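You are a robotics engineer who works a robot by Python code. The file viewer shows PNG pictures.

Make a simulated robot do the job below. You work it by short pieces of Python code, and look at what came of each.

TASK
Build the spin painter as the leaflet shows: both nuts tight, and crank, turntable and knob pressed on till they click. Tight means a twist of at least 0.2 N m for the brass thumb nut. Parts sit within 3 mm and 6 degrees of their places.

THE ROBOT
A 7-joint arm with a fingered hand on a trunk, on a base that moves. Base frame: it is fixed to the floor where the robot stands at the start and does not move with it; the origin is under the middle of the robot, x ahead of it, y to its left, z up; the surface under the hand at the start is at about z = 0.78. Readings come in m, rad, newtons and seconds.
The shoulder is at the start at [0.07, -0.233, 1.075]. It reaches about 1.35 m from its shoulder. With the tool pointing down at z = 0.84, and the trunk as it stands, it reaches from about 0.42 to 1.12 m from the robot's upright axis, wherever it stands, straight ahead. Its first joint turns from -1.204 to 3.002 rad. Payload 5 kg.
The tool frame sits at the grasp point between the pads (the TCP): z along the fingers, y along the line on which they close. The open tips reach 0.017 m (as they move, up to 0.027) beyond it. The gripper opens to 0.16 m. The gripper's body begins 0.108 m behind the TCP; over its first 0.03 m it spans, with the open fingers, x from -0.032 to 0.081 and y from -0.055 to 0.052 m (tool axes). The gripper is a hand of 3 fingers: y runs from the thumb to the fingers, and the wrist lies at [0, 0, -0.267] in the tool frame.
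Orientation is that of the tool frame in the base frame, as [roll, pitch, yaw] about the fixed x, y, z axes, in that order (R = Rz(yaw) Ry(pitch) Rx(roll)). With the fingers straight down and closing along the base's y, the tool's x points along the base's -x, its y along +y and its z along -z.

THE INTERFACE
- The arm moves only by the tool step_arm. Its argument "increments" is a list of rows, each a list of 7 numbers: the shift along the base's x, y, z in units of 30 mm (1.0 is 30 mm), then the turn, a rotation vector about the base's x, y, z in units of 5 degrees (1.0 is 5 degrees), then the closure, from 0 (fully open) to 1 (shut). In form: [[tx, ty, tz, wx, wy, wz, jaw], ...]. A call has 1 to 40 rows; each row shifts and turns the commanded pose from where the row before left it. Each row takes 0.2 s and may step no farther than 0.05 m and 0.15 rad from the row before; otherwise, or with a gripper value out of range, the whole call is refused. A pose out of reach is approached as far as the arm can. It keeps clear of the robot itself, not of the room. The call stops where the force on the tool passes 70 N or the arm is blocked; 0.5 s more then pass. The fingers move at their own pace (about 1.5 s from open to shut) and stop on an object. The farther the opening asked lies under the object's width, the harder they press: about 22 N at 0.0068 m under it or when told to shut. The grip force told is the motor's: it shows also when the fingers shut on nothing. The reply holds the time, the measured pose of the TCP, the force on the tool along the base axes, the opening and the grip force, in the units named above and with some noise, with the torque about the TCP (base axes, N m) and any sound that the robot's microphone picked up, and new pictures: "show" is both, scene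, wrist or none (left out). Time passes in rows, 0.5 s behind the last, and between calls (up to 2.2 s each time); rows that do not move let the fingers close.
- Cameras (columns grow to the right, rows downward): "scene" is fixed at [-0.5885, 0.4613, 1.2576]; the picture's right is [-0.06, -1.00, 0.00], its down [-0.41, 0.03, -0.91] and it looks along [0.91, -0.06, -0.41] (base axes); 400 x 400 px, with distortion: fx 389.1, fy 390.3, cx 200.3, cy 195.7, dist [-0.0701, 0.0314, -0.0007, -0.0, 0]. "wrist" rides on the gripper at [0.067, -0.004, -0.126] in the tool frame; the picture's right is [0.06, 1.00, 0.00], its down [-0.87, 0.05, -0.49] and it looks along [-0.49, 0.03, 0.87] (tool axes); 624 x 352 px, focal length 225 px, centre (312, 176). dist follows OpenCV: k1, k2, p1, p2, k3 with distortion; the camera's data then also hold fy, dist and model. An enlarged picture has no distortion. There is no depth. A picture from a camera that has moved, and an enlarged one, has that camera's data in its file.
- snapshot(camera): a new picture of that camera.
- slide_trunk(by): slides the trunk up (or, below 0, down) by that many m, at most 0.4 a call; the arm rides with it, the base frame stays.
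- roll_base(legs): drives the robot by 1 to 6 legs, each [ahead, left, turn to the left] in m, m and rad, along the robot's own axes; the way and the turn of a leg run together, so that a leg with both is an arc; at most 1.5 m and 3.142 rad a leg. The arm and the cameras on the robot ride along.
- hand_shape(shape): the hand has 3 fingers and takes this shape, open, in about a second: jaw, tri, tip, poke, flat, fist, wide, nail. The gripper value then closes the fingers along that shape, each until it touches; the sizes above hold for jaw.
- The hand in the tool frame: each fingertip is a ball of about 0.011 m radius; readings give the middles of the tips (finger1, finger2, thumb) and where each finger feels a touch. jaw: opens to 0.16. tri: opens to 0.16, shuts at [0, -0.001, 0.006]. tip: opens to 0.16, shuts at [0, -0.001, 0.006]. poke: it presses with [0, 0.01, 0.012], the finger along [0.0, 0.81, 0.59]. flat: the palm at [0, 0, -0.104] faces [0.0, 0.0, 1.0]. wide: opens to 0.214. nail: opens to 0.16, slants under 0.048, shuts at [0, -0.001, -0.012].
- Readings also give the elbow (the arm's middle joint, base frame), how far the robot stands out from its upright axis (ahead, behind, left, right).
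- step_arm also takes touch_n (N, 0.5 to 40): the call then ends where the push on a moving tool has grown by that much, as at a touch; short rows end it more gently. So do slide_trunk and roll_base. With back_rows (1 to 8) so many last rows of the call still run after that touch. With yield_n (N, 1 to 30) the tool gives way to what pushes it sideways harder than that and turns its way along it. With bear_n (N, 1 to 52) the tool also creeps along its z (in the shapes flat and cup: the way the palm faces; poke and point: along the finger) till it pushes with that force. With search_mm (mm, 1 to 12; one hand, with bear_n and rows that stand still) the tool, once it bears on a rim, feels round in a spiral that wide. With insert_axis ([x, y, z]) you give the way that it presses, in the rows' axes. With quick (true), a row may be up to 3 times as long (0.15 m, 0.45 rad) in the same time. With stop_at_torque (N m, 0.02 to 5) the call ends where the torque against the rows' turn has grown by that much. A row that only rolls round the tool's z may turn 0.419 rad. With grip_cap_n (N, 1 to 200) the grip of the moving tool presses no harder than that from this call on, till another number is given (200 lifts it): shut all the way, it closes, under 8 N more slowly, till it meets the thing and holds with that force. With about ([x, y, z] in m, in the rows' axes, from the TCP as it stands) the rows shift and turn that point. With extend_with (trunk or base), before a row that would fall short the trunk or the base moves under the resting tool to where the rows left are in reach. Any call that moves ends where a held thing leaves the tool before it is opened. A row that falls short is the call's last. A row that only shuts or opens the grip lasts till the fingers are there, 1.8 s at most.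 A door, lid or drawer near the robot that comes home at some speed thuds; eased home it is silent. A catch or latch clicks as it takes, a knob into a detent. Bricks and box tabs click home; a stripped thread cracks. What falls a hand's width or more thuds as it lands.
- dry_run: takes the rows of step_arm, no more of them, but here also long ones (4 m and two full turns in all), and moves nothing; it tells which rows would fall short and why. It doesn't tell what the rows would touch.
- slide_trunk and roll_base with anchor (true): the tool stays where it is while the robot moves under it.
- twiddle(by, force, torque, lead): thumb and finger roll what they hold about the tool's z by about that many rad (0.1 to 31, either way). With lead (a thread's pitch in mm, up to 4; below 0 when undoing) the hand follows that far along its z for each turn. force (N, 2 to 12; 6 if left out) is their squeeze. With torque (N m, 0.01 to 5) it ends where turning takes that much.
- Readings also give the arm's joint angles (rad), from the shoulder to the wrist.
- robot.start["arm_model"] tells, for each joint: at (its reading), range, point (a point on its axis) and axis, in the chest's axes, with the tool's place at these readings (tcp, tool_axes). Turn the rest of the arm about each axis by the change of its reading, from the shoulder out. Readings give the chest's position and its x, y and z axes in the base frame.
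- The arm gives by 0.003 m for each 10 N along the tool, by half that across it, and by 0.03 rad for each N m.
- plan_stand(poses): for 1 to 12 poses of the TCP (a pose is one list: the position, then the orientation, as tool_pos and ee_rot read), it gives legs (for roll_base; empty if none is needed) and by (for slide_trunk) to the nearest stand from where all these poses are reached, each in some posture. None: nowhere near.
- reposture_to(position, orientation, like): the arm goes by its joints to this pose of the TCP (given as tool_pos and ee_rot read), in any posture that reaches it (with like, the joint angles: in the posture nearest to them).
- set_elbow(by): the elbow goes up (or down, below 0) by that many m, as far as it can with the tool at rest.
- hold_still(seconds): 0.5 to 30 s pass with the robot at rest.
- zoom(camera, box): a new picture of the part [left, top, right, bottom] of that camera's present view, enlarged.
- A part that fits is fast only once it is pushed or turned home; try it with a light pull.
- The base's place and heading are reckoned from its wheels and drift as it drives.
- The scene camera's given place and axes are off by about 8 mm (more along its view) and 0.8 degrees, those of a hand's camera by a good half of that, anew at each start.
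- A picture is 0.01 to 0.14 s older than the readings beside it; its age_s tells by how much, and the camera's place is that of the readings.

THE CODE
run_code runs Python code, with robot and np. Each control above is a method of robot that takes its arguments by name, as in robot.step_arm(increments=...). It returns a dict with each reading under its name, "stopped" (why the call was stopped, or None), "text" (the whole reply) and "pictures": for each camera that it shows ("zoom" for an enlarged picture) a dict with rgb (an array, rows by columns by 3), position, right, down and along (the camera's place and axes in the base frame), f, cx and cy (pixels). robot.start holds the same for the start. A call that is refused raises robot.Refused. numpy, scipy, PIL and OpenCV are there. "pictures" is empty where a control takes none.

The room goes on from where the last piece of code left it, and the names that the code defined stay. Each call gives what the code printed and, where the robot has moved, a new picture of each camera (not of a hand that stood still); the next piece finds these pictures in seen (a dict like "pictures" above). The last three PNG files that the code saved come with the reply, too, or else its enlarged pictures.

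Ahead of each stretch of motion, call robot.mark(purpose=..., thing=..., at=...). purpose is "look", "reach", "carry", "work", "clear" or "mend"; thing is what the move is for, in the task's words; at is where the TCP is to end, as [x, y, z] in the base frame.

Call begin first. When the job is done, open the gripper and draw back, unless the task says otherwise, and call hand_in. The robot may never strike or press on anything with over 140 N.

Request:
begin()

```text
The code runs in /workdir/runs/start0.
t: 0.0
tool_pos: [0.4327, 0.3981, 1.1155]
ee_rot: [3.141, -0.002, 3.141]
ft_force: [0.6, -0.1, -0.4]
ft_torque: [0.0, 0.03, 0.01]
gripper_width: 0.1597
grasp_force: 0.0
shape: jaw
fingertips: [[0.0146, 0.0907, 0.0073], [-0.0158, 0.0897, 0.0065], [0.0001, -0.0919, 0.005]]
joint angles: [2.375, -0.281, -1.464, 1.506, -1.461, 0.771, 1.874]
elbow: [0.4359, -0.0446, 1.4602]
trunk travel left (down, up): [-0.465, 0.475]
robot x, y, heading: [0.0034, 0.0019, -0.0]
stands out: [0.533, 0.28, 0.501, 0.318]
chest position: [0.0026, 0.0005, 1.0738]
chest axes: [[1.0, 0.0, -0.0033], [0.0, 1.0, -0.0003], [0.0033, 0.0003, 1.0]]
at 0 s; pictures: scene, wrist
```

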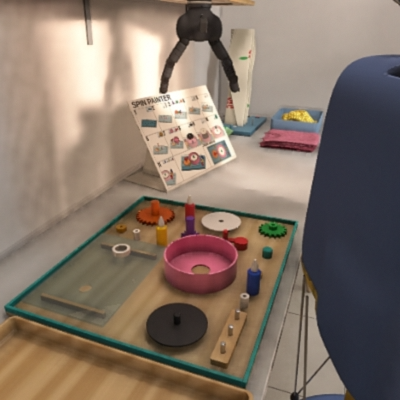

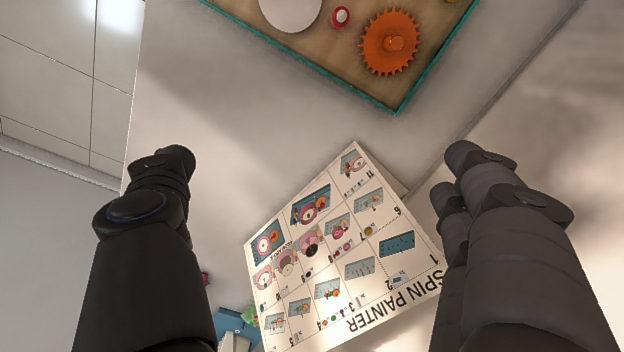

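```python
from PIL import Image
import cv2
print(robot.start.keys())
for k,v in robot.start['pictures'].items():
    print(k,{a:b for a,b in v.items() if a!='rgb'})
print(robot.start['arm_model'])
z=robot.zoom(camera='wrist',box=[235,135,455,352])
print({a:b for a,b in z['pictures']['zoom'].items() if a!='rgb'}, z['pictures']['zoom']['rgb'].shape)
Image.fromarray(z['pictures']['zoom']['rgb']).rotate(180).save('a.png')
z=robot.zoom(camera='scene',box=[125,80,245,200])
Image.fromarray(z['pictures']['zoom']['rgb']).save('b.png')
z=robot.zoom(camera='scene',box=[0,170,310,400])
Image.fromarray(z['pictures']['zoom']['rgb']).save('c.png')
```

```text
dict_keys(['stopped', 'text', 't', 'tool_pos', 'ee_rot', 'ft_force', 'ft_torque', 'gripper_width', 'grasp_force', 'shape', 'fingertips', 'joint angles', 'elbow', 'trunk travel left (down, up)', 'robot x, y, heading', 'stands out', 'chest position', 'chest axes', 'pictures', 'arm_model'])
scene {'position': array([-0.5885,  0.4613,  1.2576]), 'right': array([-0.0642, -0.9979,  0.    ]), 'down': array([-0.411 ,  0.0264, -0.9113]), 'along': array([ 0.9094, -0.0585, -0.4118]), 'f': 389.1, 'cx': 200.3, 'cy': 195.7, 'fy': 390.3, 'dist': array([-0.0701,  0.0314, -0.0007, -0.    ,  0.    ]), 'model': 'radial', 'age_s': 0.083}
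wrist {'position': array([0.3653, 0.393 , 1.2409]), 'right': array([-6.250e-02,  9.981e-01,  3.000e-04]), 'down': array([0.8693, 0.0543, 0.4913]), 'along': array([ 0.4903,  0.0309, -0.871 ]), 'f': 224.8, 'cx': 312.0, 'cy': 176.0, 'age_s': 0.069}
{'at': [2.37469, -0.28065, -1.46381, 1.50639, -1.46049, 0.77109, 1.87518], 'range': [[-1.15192, 2.96706], [-0.40143, 2.56563], [-2.56563, 2.56563], [0.03491, 2.51327], [-1.46608, 1.46608], [-2.00713, 2.00713], [-3.00197, 3.00197]], 'point': [[0.0665, -0.1456, 0.0007], [0.0665, -0.2335, 0.0007], [0.1784, -0.1869, 0.1176], [0.4295, -0.0421, 0.3858], [0.36, 0.378, 0.3783], [0.423, 0.3977, 0.3111], [0.4233, 0.3977, 0.2561]], 'axis': [[0.0, -1.0, -0.0003], [0.7224, 0.0002, -0.6915], [0.6645, 0.2768, 0.6942], [-0.6978, -0.1029, 0.7089], [0.6803, 0.2148, 0.7008], [-0.2998, 0.954, -0.0014], [0.0055, 0.0003, -1.0]], 'slides': [False, False, False, False, False, False, False], 'tcp': [0.4245, 0.3978, 0.0444], 'tool_axes': [[-1.0, -0.0001, -0.0055], [-0.0001, 1.0, 0.0003], [0.0055, 0.0003, -1.0]]}
{'position': array([0.3653, 0.393 , 1.2409]), 'right': array([-6.250e-02,  9.981e-01,  3.000e-04]), 'down': array([0.8693, 0.0543, 0.4913]), 'along': array([ 0.4903,  0.0309, -0.871 ]), 'f': 364.7, 'cx': 258.5, 'cy': 66.5, 'age_s': 0.069} (352, 624, 3)
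at 0 s; pictures: a.png, b.png, c.png
```

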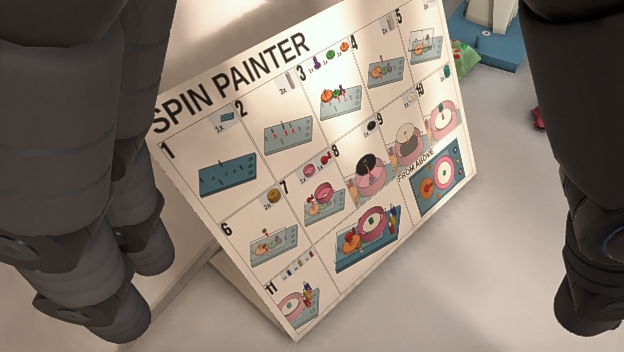

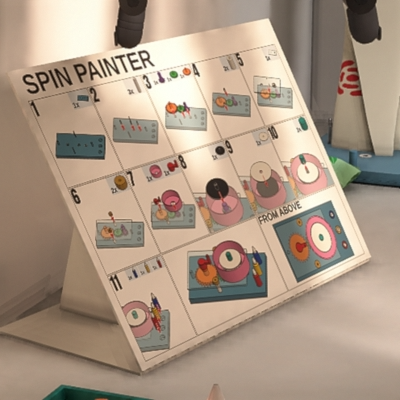

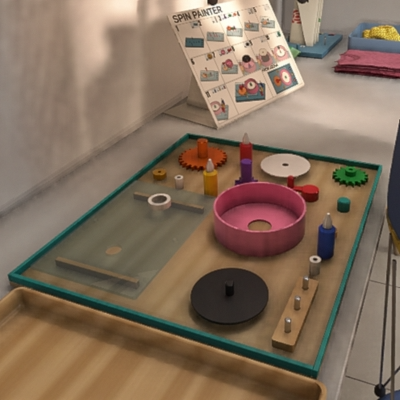

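```python
def zoom(cam,box):
    return robot.zoom(camera=cam,box=[float(b) for b in box])['pictures']['zoom']
def up(rgb,k): return cv2.resize(rgb,None,fx=k,fy=k,interpolation=cv2.INTER_CUBIC)
def save(name,rgb): Image.fromarray(np.ascontiguousarray(rgb)).save(name)
# mosaic of wrist camera at 6x
def mosaic(cam,x0,y0,nx,ny,k=6):
    W,H=(624,352) if cam=='wrist' else (400,400)
    w,h=W/k,H/k
    rows=[]
    for j in range(ny):
        rows.append(np.hstack([zoom(cam,[x0+i*w,y0+j*h,x0+(i+1)*w,y0+(j+1)*h])['rgb'] for i in range(nx)]))
    return np.vstack(rows)
m=mosaic('wrist',240,117,2,4)
save('a.png',m[::-1,::-1])
m2=mosaic('scene',120,70,2,2)
save('b.png',up(m2,1.5))
```

```text
at 0 s; pictures: a.png, b.png
```

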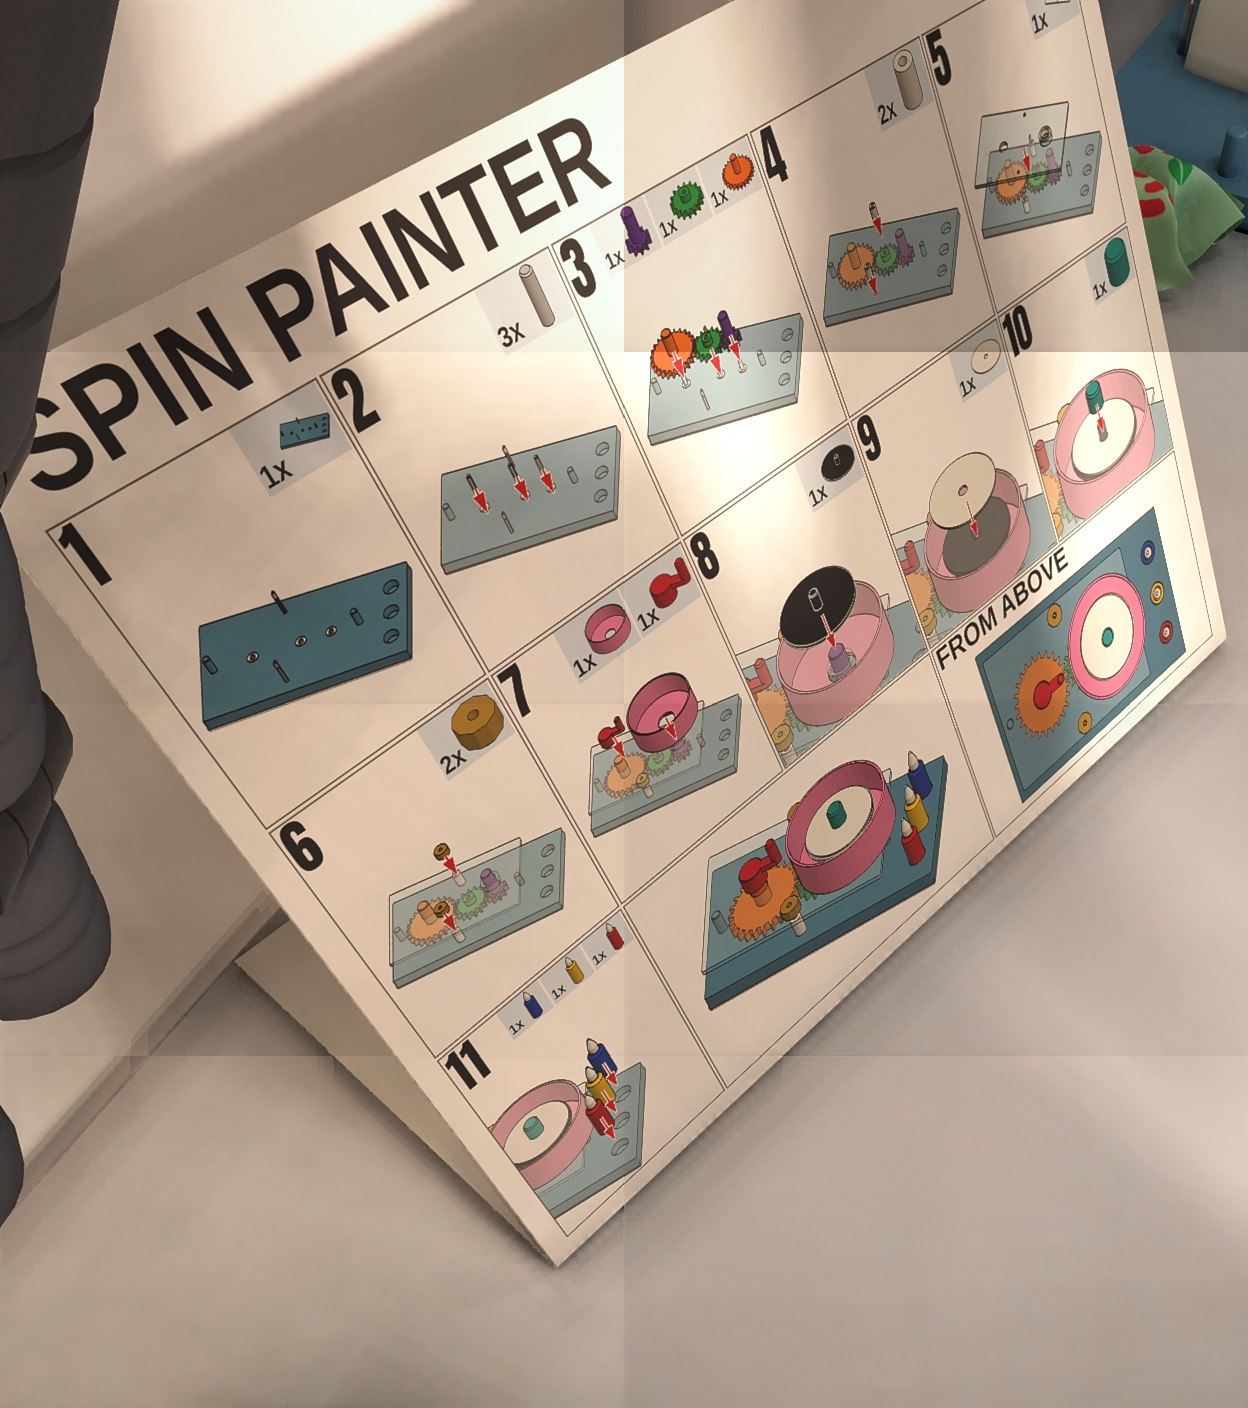

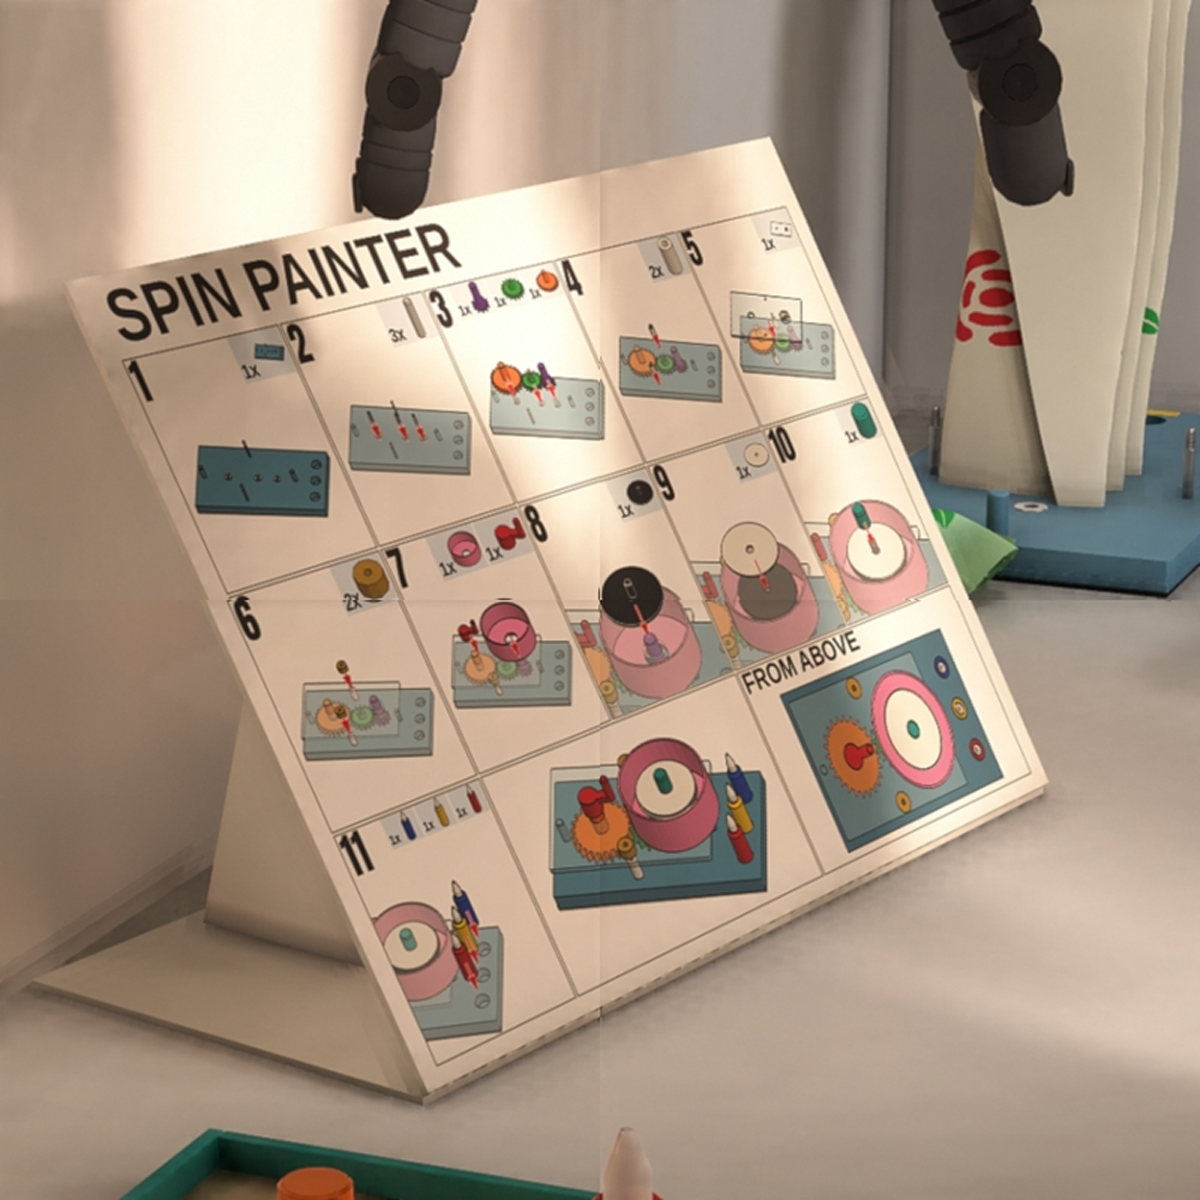

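```python
m2=mosaic('scene',200,20,2,2)
save('a.png',up(m2,1.5))
m3=mosaic('scene',0,185,5,3)
save('b.png',m3)
m=mosaic('wrist',150,235,2,2)
save('c.png',m[::-1,::-1])
```

```text
Traceback (most recent call last):
  File "code3", line 5, in <module>
    m=mosaic('wrist',150,235,2,2)
  File "code2", line 11, in mosaic
    rows.append(np.hstack([zoom(cam,[x0+i*w,y0+j*h,x0+(i+1)*w,y0+(j+1)*h])['rgb'] for i in range(nx)]))
                           ~~~~^^^^^^^^^^^^^^^^^^^^^^^^^^^^^^^^^^^^^^^^^^^
  File "code2", line 2, in zoom
    return robot.zoom(camera=cam,box=[float(b) for b in box])['pictures']['zoom']
           ~~~~~~~~~~^^^^^^^^^^^^^^^^^^^^^^^^^^^^^^^^^^^^^^^^
Refused: 352.3333333333333 is not a number from 0 to 352
at 0 s; pictures: a.png, b.png
```

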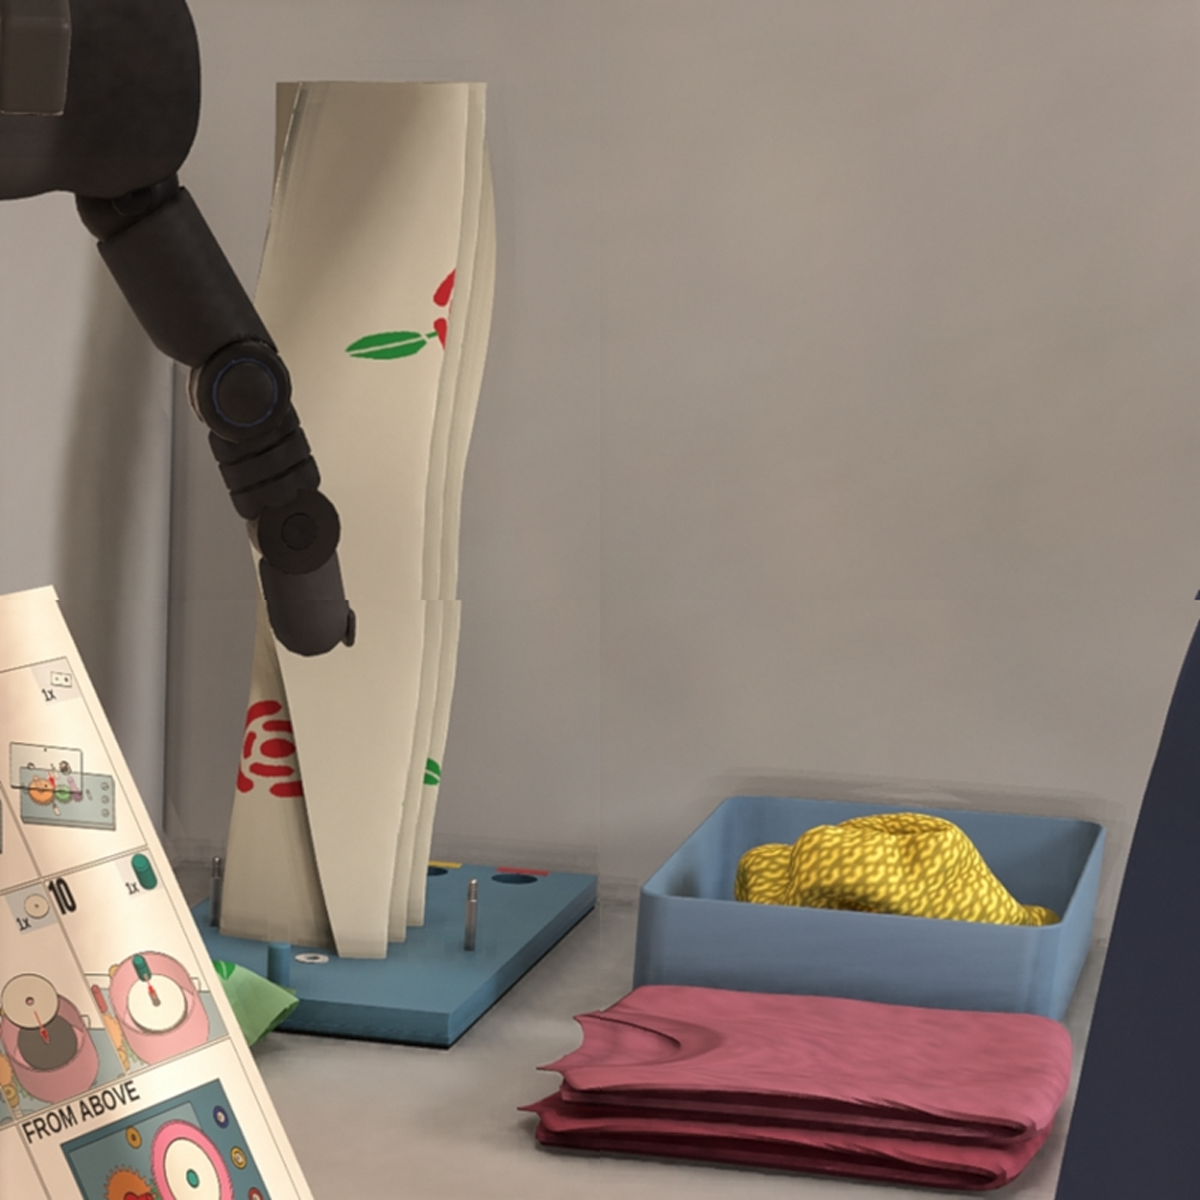

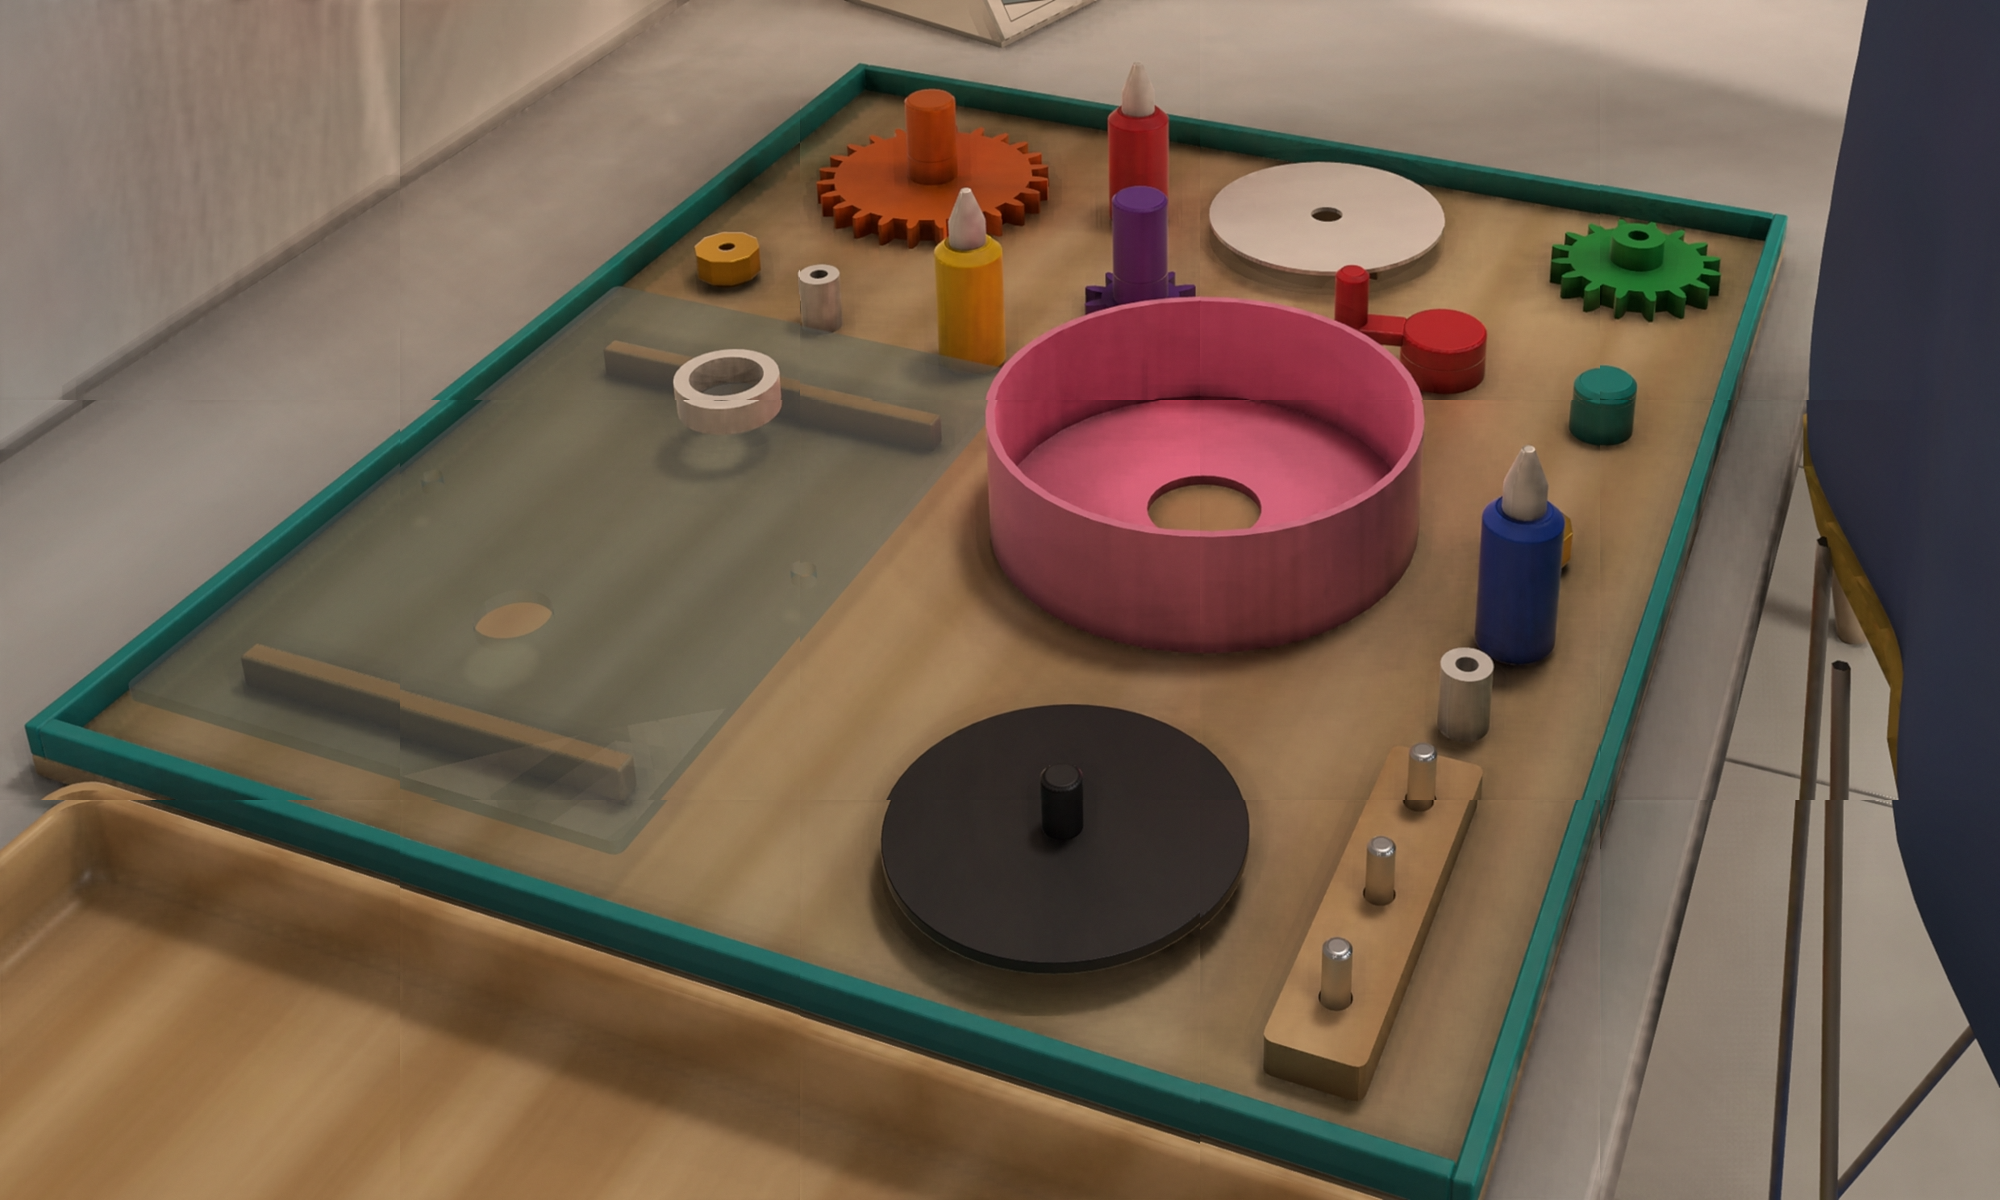

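```python
m=mosaic('wrist',140,234,2,2)
save('a.png',m[::-1,::-1])
def ray(p,u,v):
    if 'dist' in p and p.get('dist') is not None:
        K=np.array([[p['f'],0,p['cx']],[0,p.get('fy',p['f']),p['cy']],[0,0,1]])
        x,y=cv2.undistortPoints(np.array([[[u,v]]],float),K,np.array(p['dist'])).ravel()
    else:
        x=(u-p['cx'])/p['f']; y=(v-p['cy'])/p.get('fy',p['f'])
    d=np.array(p['along'])+x*np.array(p['right'])+y*np.array(p['down'])
    return np.array(p['position']),d/np.linalg.norm(d)
def onz(p,u,v,z):
    o,d=ray(p,u,v); return o+d*(z-o[2])/d[2]
def proj(p,X):
    X=np.atleast_2d(X)-np.array(p['position'])
    c=np.c_[X@np.array(p['right']),X@np.array(p['down']),X@np.array(p['along'])]
    if 'dist' in p and p.get('dist') is not None:
        K=np.array([[p['f'],0,p['cx']],[0,p.get('fy',p['f']),p['cy']],[0,0,1]])
        return cv2.projectPoints(c,np.zeros(3),np.zeros(3),K,np.array(p['dist']))[0].reshape(-1,2)
    return np.c_[p['cx']+p['f']*c[:,0]/c[:,2],p['cy']+p.get('fy',p['f'])*c[:,1]/c[:,2]]
def tri(*obs):
    A=np.zeros((3,3));b=np.zeros(3);R=[]
    for p,u,v in obs:
        o,d=ray(p,u,v);M=np.eye(3)-np.outer(d,d);A+=M;b+=M@o;R.append((o,M))
    X=np.linalg.solve(A,b)
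    return X,[round(float(np.linalg.norm(M@(X-o))),4) for o,M in R]
np.set_printoptions(precision=4,suppress=True,linewidth=160)
S0=robot.start['pictures']['scene'];W0=robot.start['pictures']['wrist']
for n,(u,v) in dict(trayNL=(5,306),trayFL=(143,196),trayFR=(297,221),trayNR=(244,383),plateNR=(250,136),plateFR=(266,121),leafNL=(167,192),leafR=(236,158),edge1=(263,398),edge2=(303,235),wall1=(0,262),wall2=(115,186),shirt=(290,145),box=(297,130)).items():
    print(n,onz(S0,u,v,0.78))
save('b.png',up(S0['rgb'],3))
save('c.png',up(W0['rgb'],2))
```

```text
trayNL [-0.0058  0.7872  0.78  ]
trayFL [0.475 0.564 0.78 ]
trayFR [0.2899 0.1512 0.78  ]
trayNR [-0.1974  0.3723  0.78  ]
plateNR [1.104  0.1272 0.78  ]
plateFR [ 1.3839 -0.0084  0.78  ]
leafNL [0.4999 0.4929 0.78  ]
leafR [0.8032 0.236  0.78  ]
edge1 [-0.2242  0.3499  0.78  ]
edge2 [0.2175 0.1575 0.78  ]
wall1 [0.1423 0.8549 0.78  ]
wall2 [0.5576 0.6581 0.78  ]
shirt [ 0.9574 -0.0165  0.78  ]
box [ 1.1971 -0.1181  0.78  ]
at 0 s; pictures: a.png, b.png, c.png
```

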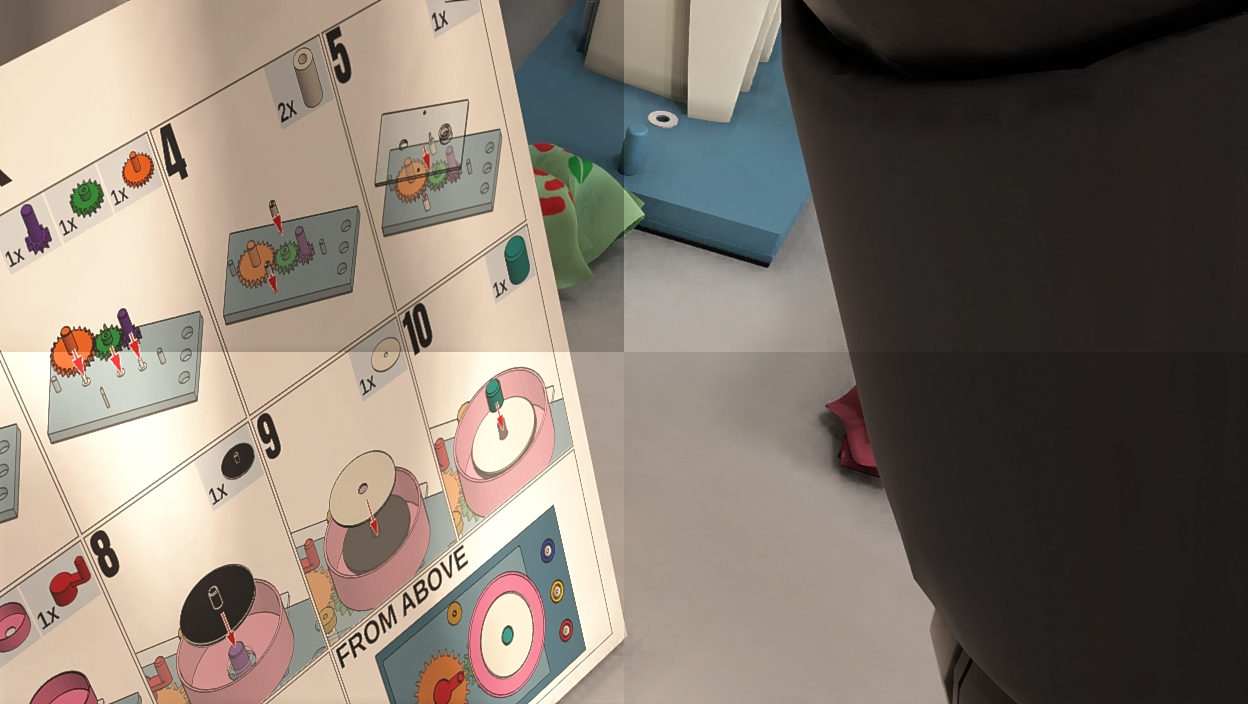

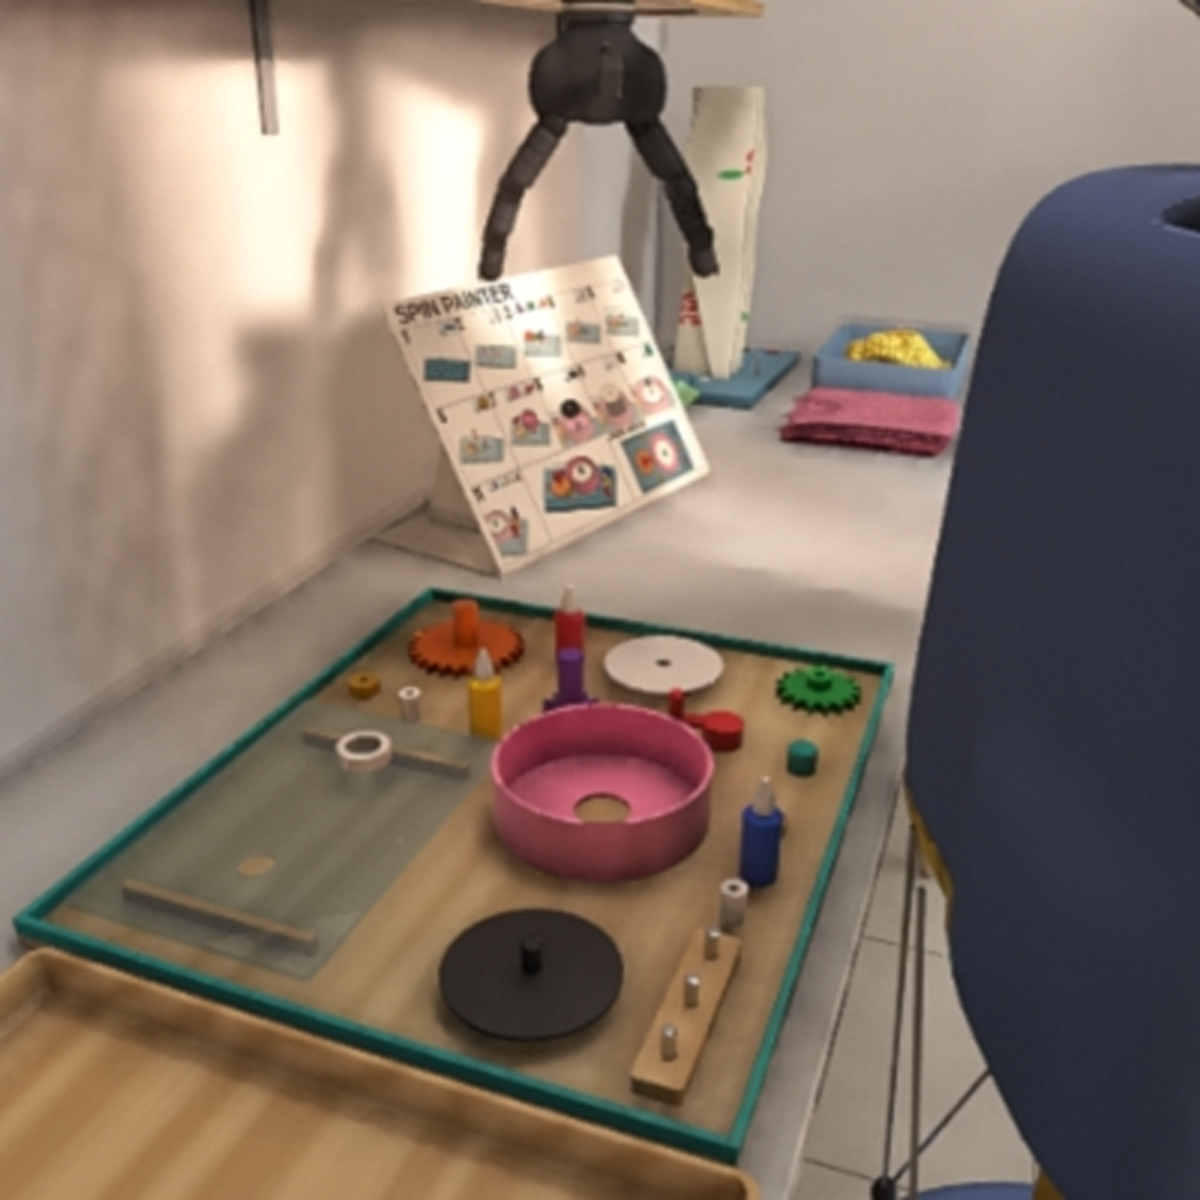

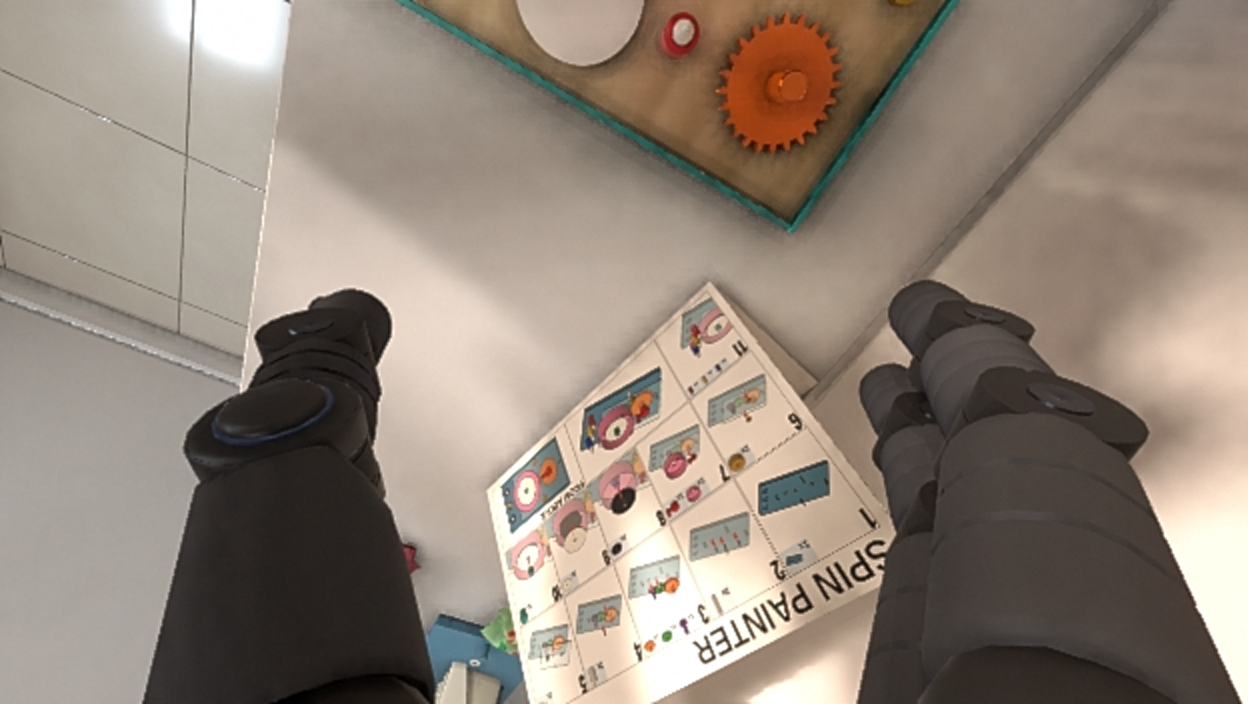

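```python
def zs(cam,u,v,k=6):
    W,H=(624,352) if cam=='wrist' else (400,400)
    w,h=W/k,H/k
    x0=min(max(u-w/2,0),W-w); y0=min(max(v-h/2,0),H-h)
    return zoom(cam,[x0,y0,min(x0+w,W),min(y0+h,H)])
def grid(rgb,k=2,step=50):
    im=up(rgb,k).copy()
    for x in range(0,rgb.shape[1],step):
        cv2.line(im,(int((x+.5)*k),0),(int((x+.5)*k),8),(255,255,0),1); cv2.putText(im,str(x),(int(x*k)+2,20),0,0.4,(255,255,0),1)
    for y in range(0,rgb.shape[0],step):
        cv2.line(im,(0,int((y+.5)*k)),(8,int((y+.5)*k)),(255,255,0),1); cv2.putText(im,str(y),(10,int(y*k)+4),0,0.4,(255,255,0),1)
    return im
A=zs('scene',245,118);B=zs('wrist',238,322)
print({a:b for a,b in A.items() if a!='rgb'})
save('a.png',up(A['rgb'],3));save('b.png',up(B['rgb'],2))
C=zoom('scene',[60,0,300,240]);save('c.png',up(C['rgb'],3))
```

```text
{'position': array([-0.5885,  0.4613,  1.2576]), 'right': array([-0.0642, -0.9979,  0.    ]), 'down': array([-0.411 ,  0.0264, -0.9113]), 'along': array([ 0.9094, -0.0585, -0.4118]), 'f': 2315.3, 'cx': -67.9, 'cy': 663.5, 'age_s': 0.083}
at 0 s; pictures: a.png, b.png, c.png
```

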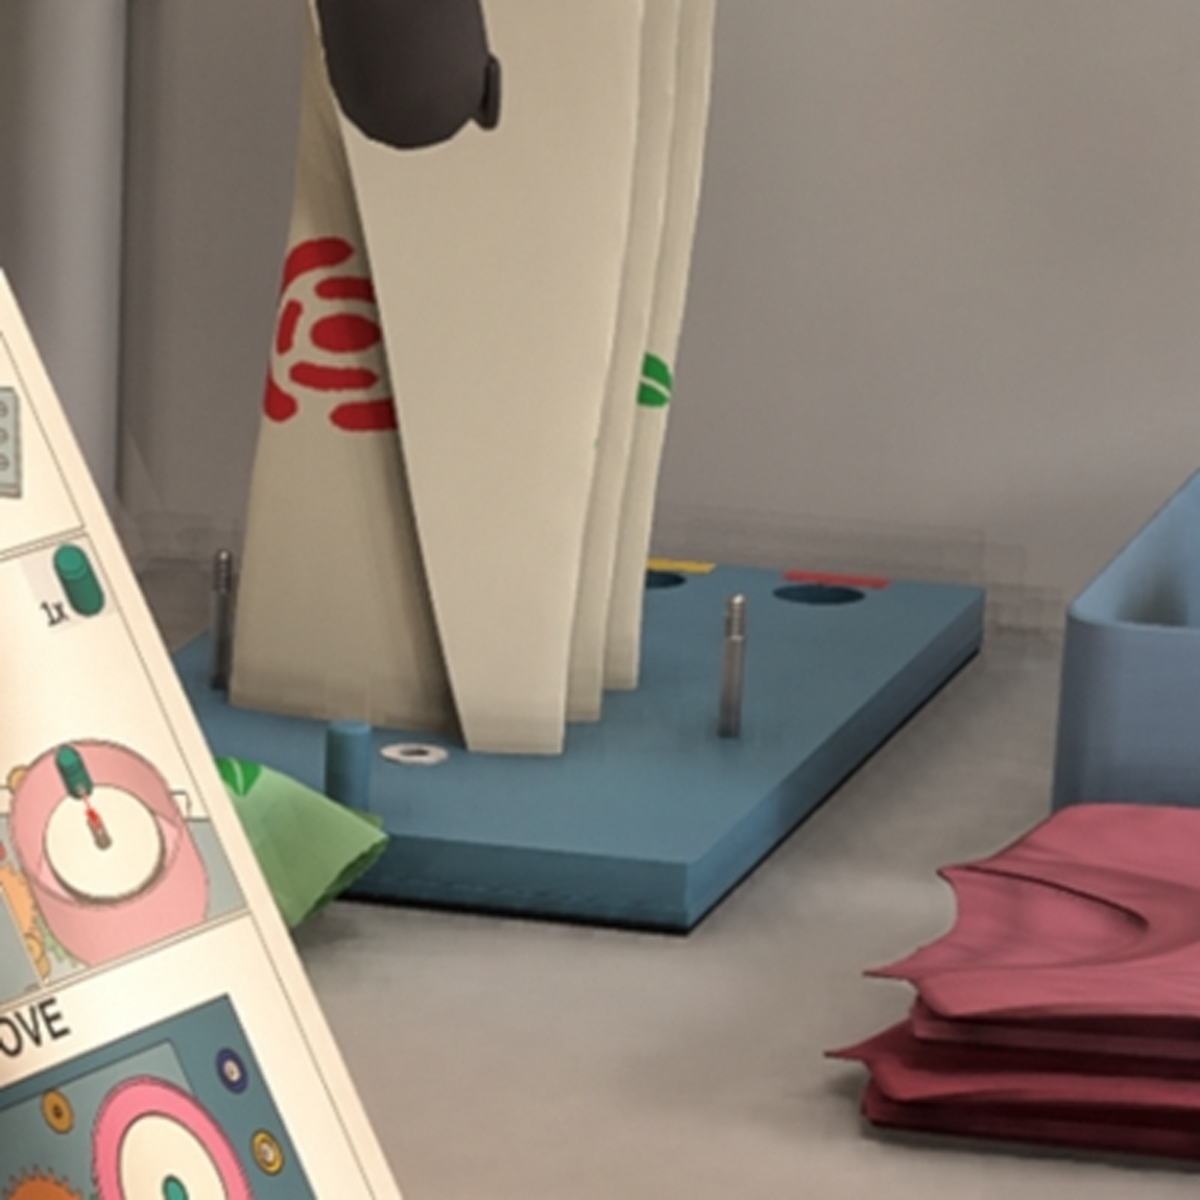

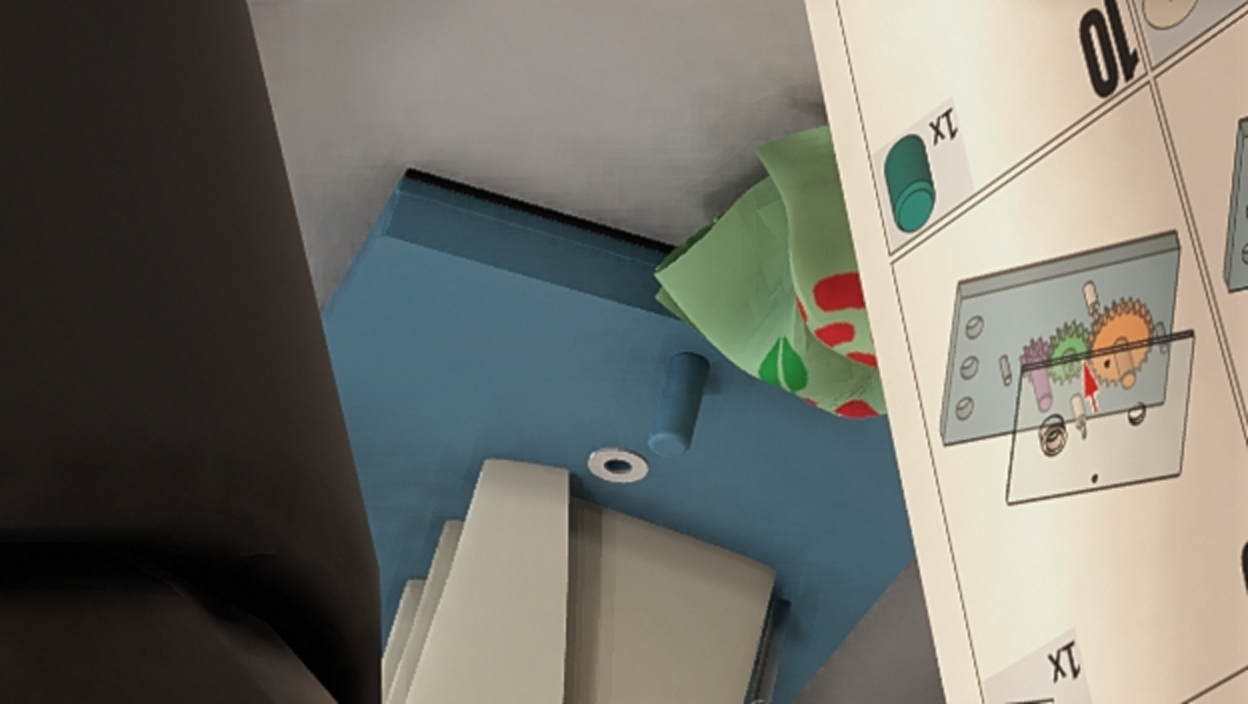

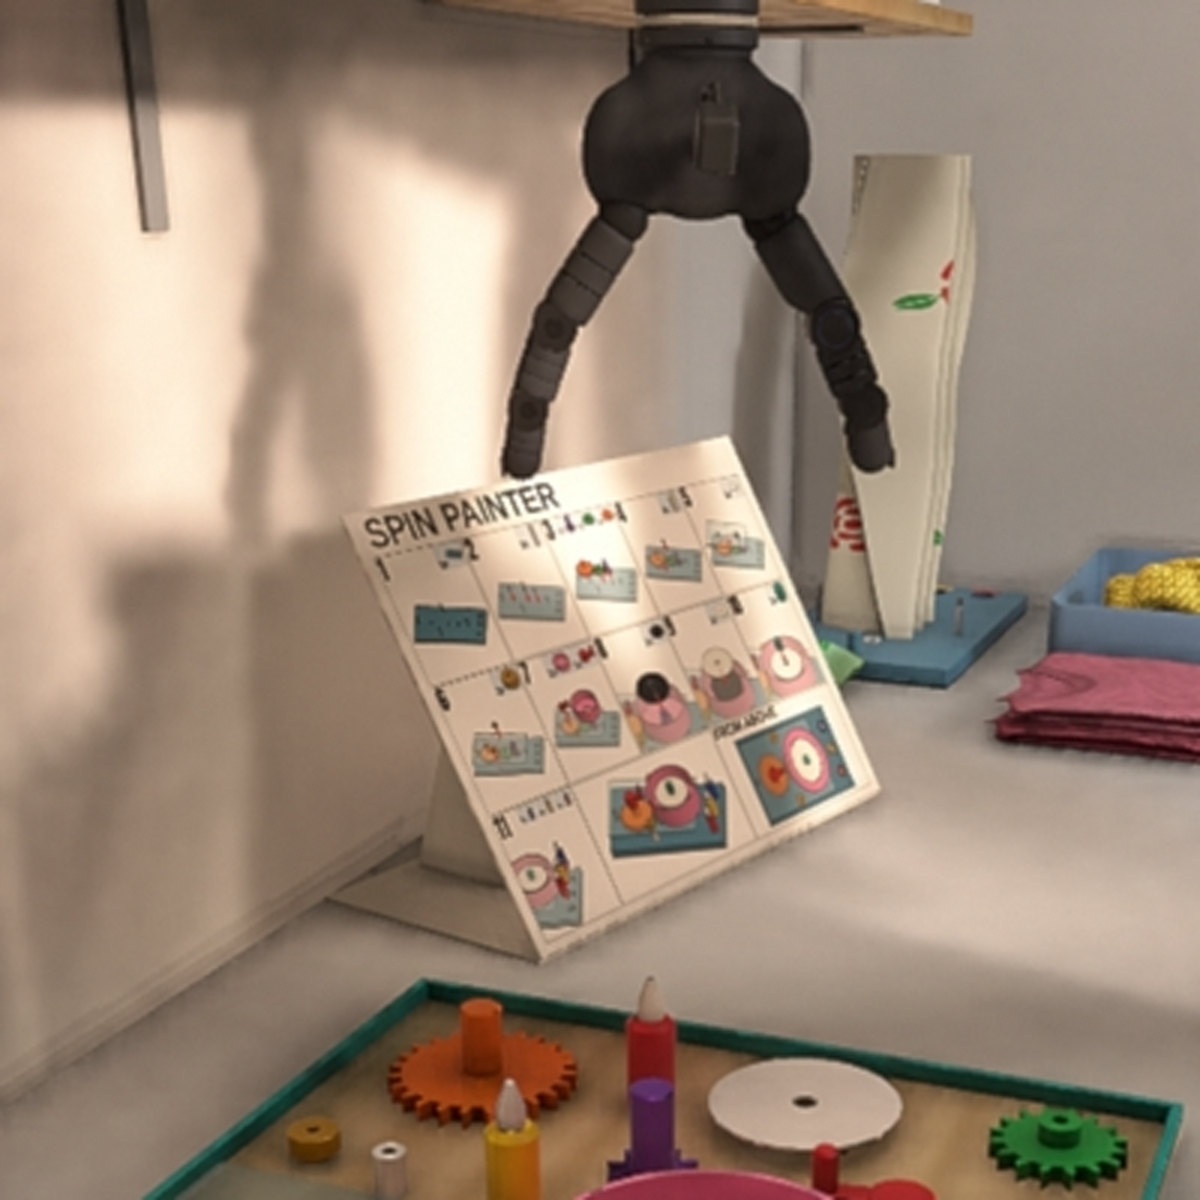

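```python
a_=np.array([np.cos(np.radians(-24.5)),np.sin(np.radians(-24.5)),0]);n_=np.array([-a_[1],a_[0],0])
def an(X): X=np.array(X); return np.array([X@a_,X@n_,X[2]])
def P(p,u,v,k): return (p,(u+.5)/k-.5,(v+.5)/k-.5)
for n,(s,w) in dict(cornerBot=((688,935),(408,169)),cornerTop=((688,863),(383,235)),socket=((414,753),(618,465)),cloth1=((563,752),(484,460)),cloth2=((468,751),(568,470)),cloth3=((229,705),(774,570)),cloth4=((600,719),(446,521)),posttop=((348,727),(669,442)),green=((386,838),(655,273)),stud=((222,552),(760,706))).items():
    X,e=tri(P(A,*s,3),P(B,*w,2));print(n,X,an(X),e)
for z in (1.27,1.28,1.3):print('shelf',an(onz(*P(C,972,35,3),z)),an(onz(*P(C,440,2,3),z)))
def onn(p,u,v,n):
    o,d=ray(p,u,v); return o+d*(n-o@n_)/(d@n_)
print('bracket',an(onn(*P(C,155,230,3),0.83)),an(onn(*P(C,135,0,3),0.83)))
print('bracket2',an(onn(*P(C,633,62,3),0.83)))
print('shelf at wall',an(onn(*P(C,440,2,3),0.83)),an(onn(*P(C,640,28,3),0.83)))
print('cam',an(S0['position']), 'tool',an(robot.start['tool_pos']),'elbow',an(robot.start['elbow']))
D=zs('scene',230,10);save('a.png',up(D['rgb'],2))
E=zoom('scene',[260,0,400,140]);save('b.png',up(E['rgb'],2))
F=zoom('scene',[240,260,380,400]);save('c.png',up(F['rgb'],2))
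```

```text
cornerBot [1.2361 0.0993 0.741 ] [1.0836 0.6029 0.741 ] [0.0015, 0.0015]
cornerTop [1.235  0.0999 0.7618] [1.0823 0.603  0.7618] [0.0023, 0.0023]
socket [1.379  0.1546 0.7559] [1.1907 0.7126 0.7559] [0.001, 0.001]
cloth1 [1.377  0.1108 0.7563] [1.207  0.6719 0.7563] [0.0016, 0.0016]
cloth2 [1.3848 0.1375 0.7549] [1.2031 0.6994 0.7549] [0.0015, 0.0015]
cloth3 [1.4554 0.1999 0.7516] [1.2415 0.7854 0.7516] [0.0003, 0.0003]
cloth4 [1.4194 0.0926 0.7553] [1.2532 0.6728 0.7553] [0.0019, 0.0019]
posttop [1.3135 0.1839 0.7801] [1.119  0.7121 0.7801] [0.0007, 0.0007]
green [1.2409 0.183  0.7678] [1.0533 0.6811 0.7678] [0.0009, 0.0009]
stud [1.4313 0.2076 0.8028] [1.2164 0.7824 0.8028] [0.0011, 0.0011]
shelf [-0.3892  0.2575  1.27  ] [-0.5051  0.2928  1.27  ]
shelf [-0.117   0.3234  1.28  ] [-0.3262  0.3873  1.28  ]
shelf [0.4275 0.4552 1.3   ] [0.0314 0.5762 1.3   ]
bracket [0.1793 0.83   1.2041] [0.1838 0.83   1.3125]
bracket2 [0.8354 0.83   1.2991]
shelf at wall [0.5121 0.83   1.3269] [0.8509 0.83   1.3241]
cam [-0.7268  0.1757  1.2576] tool [0.2287 0.5417 1.1155] elbow [0.4151 0.1402 1.4602]
at 0 s; pictures: a.png, b.png, c.png
```

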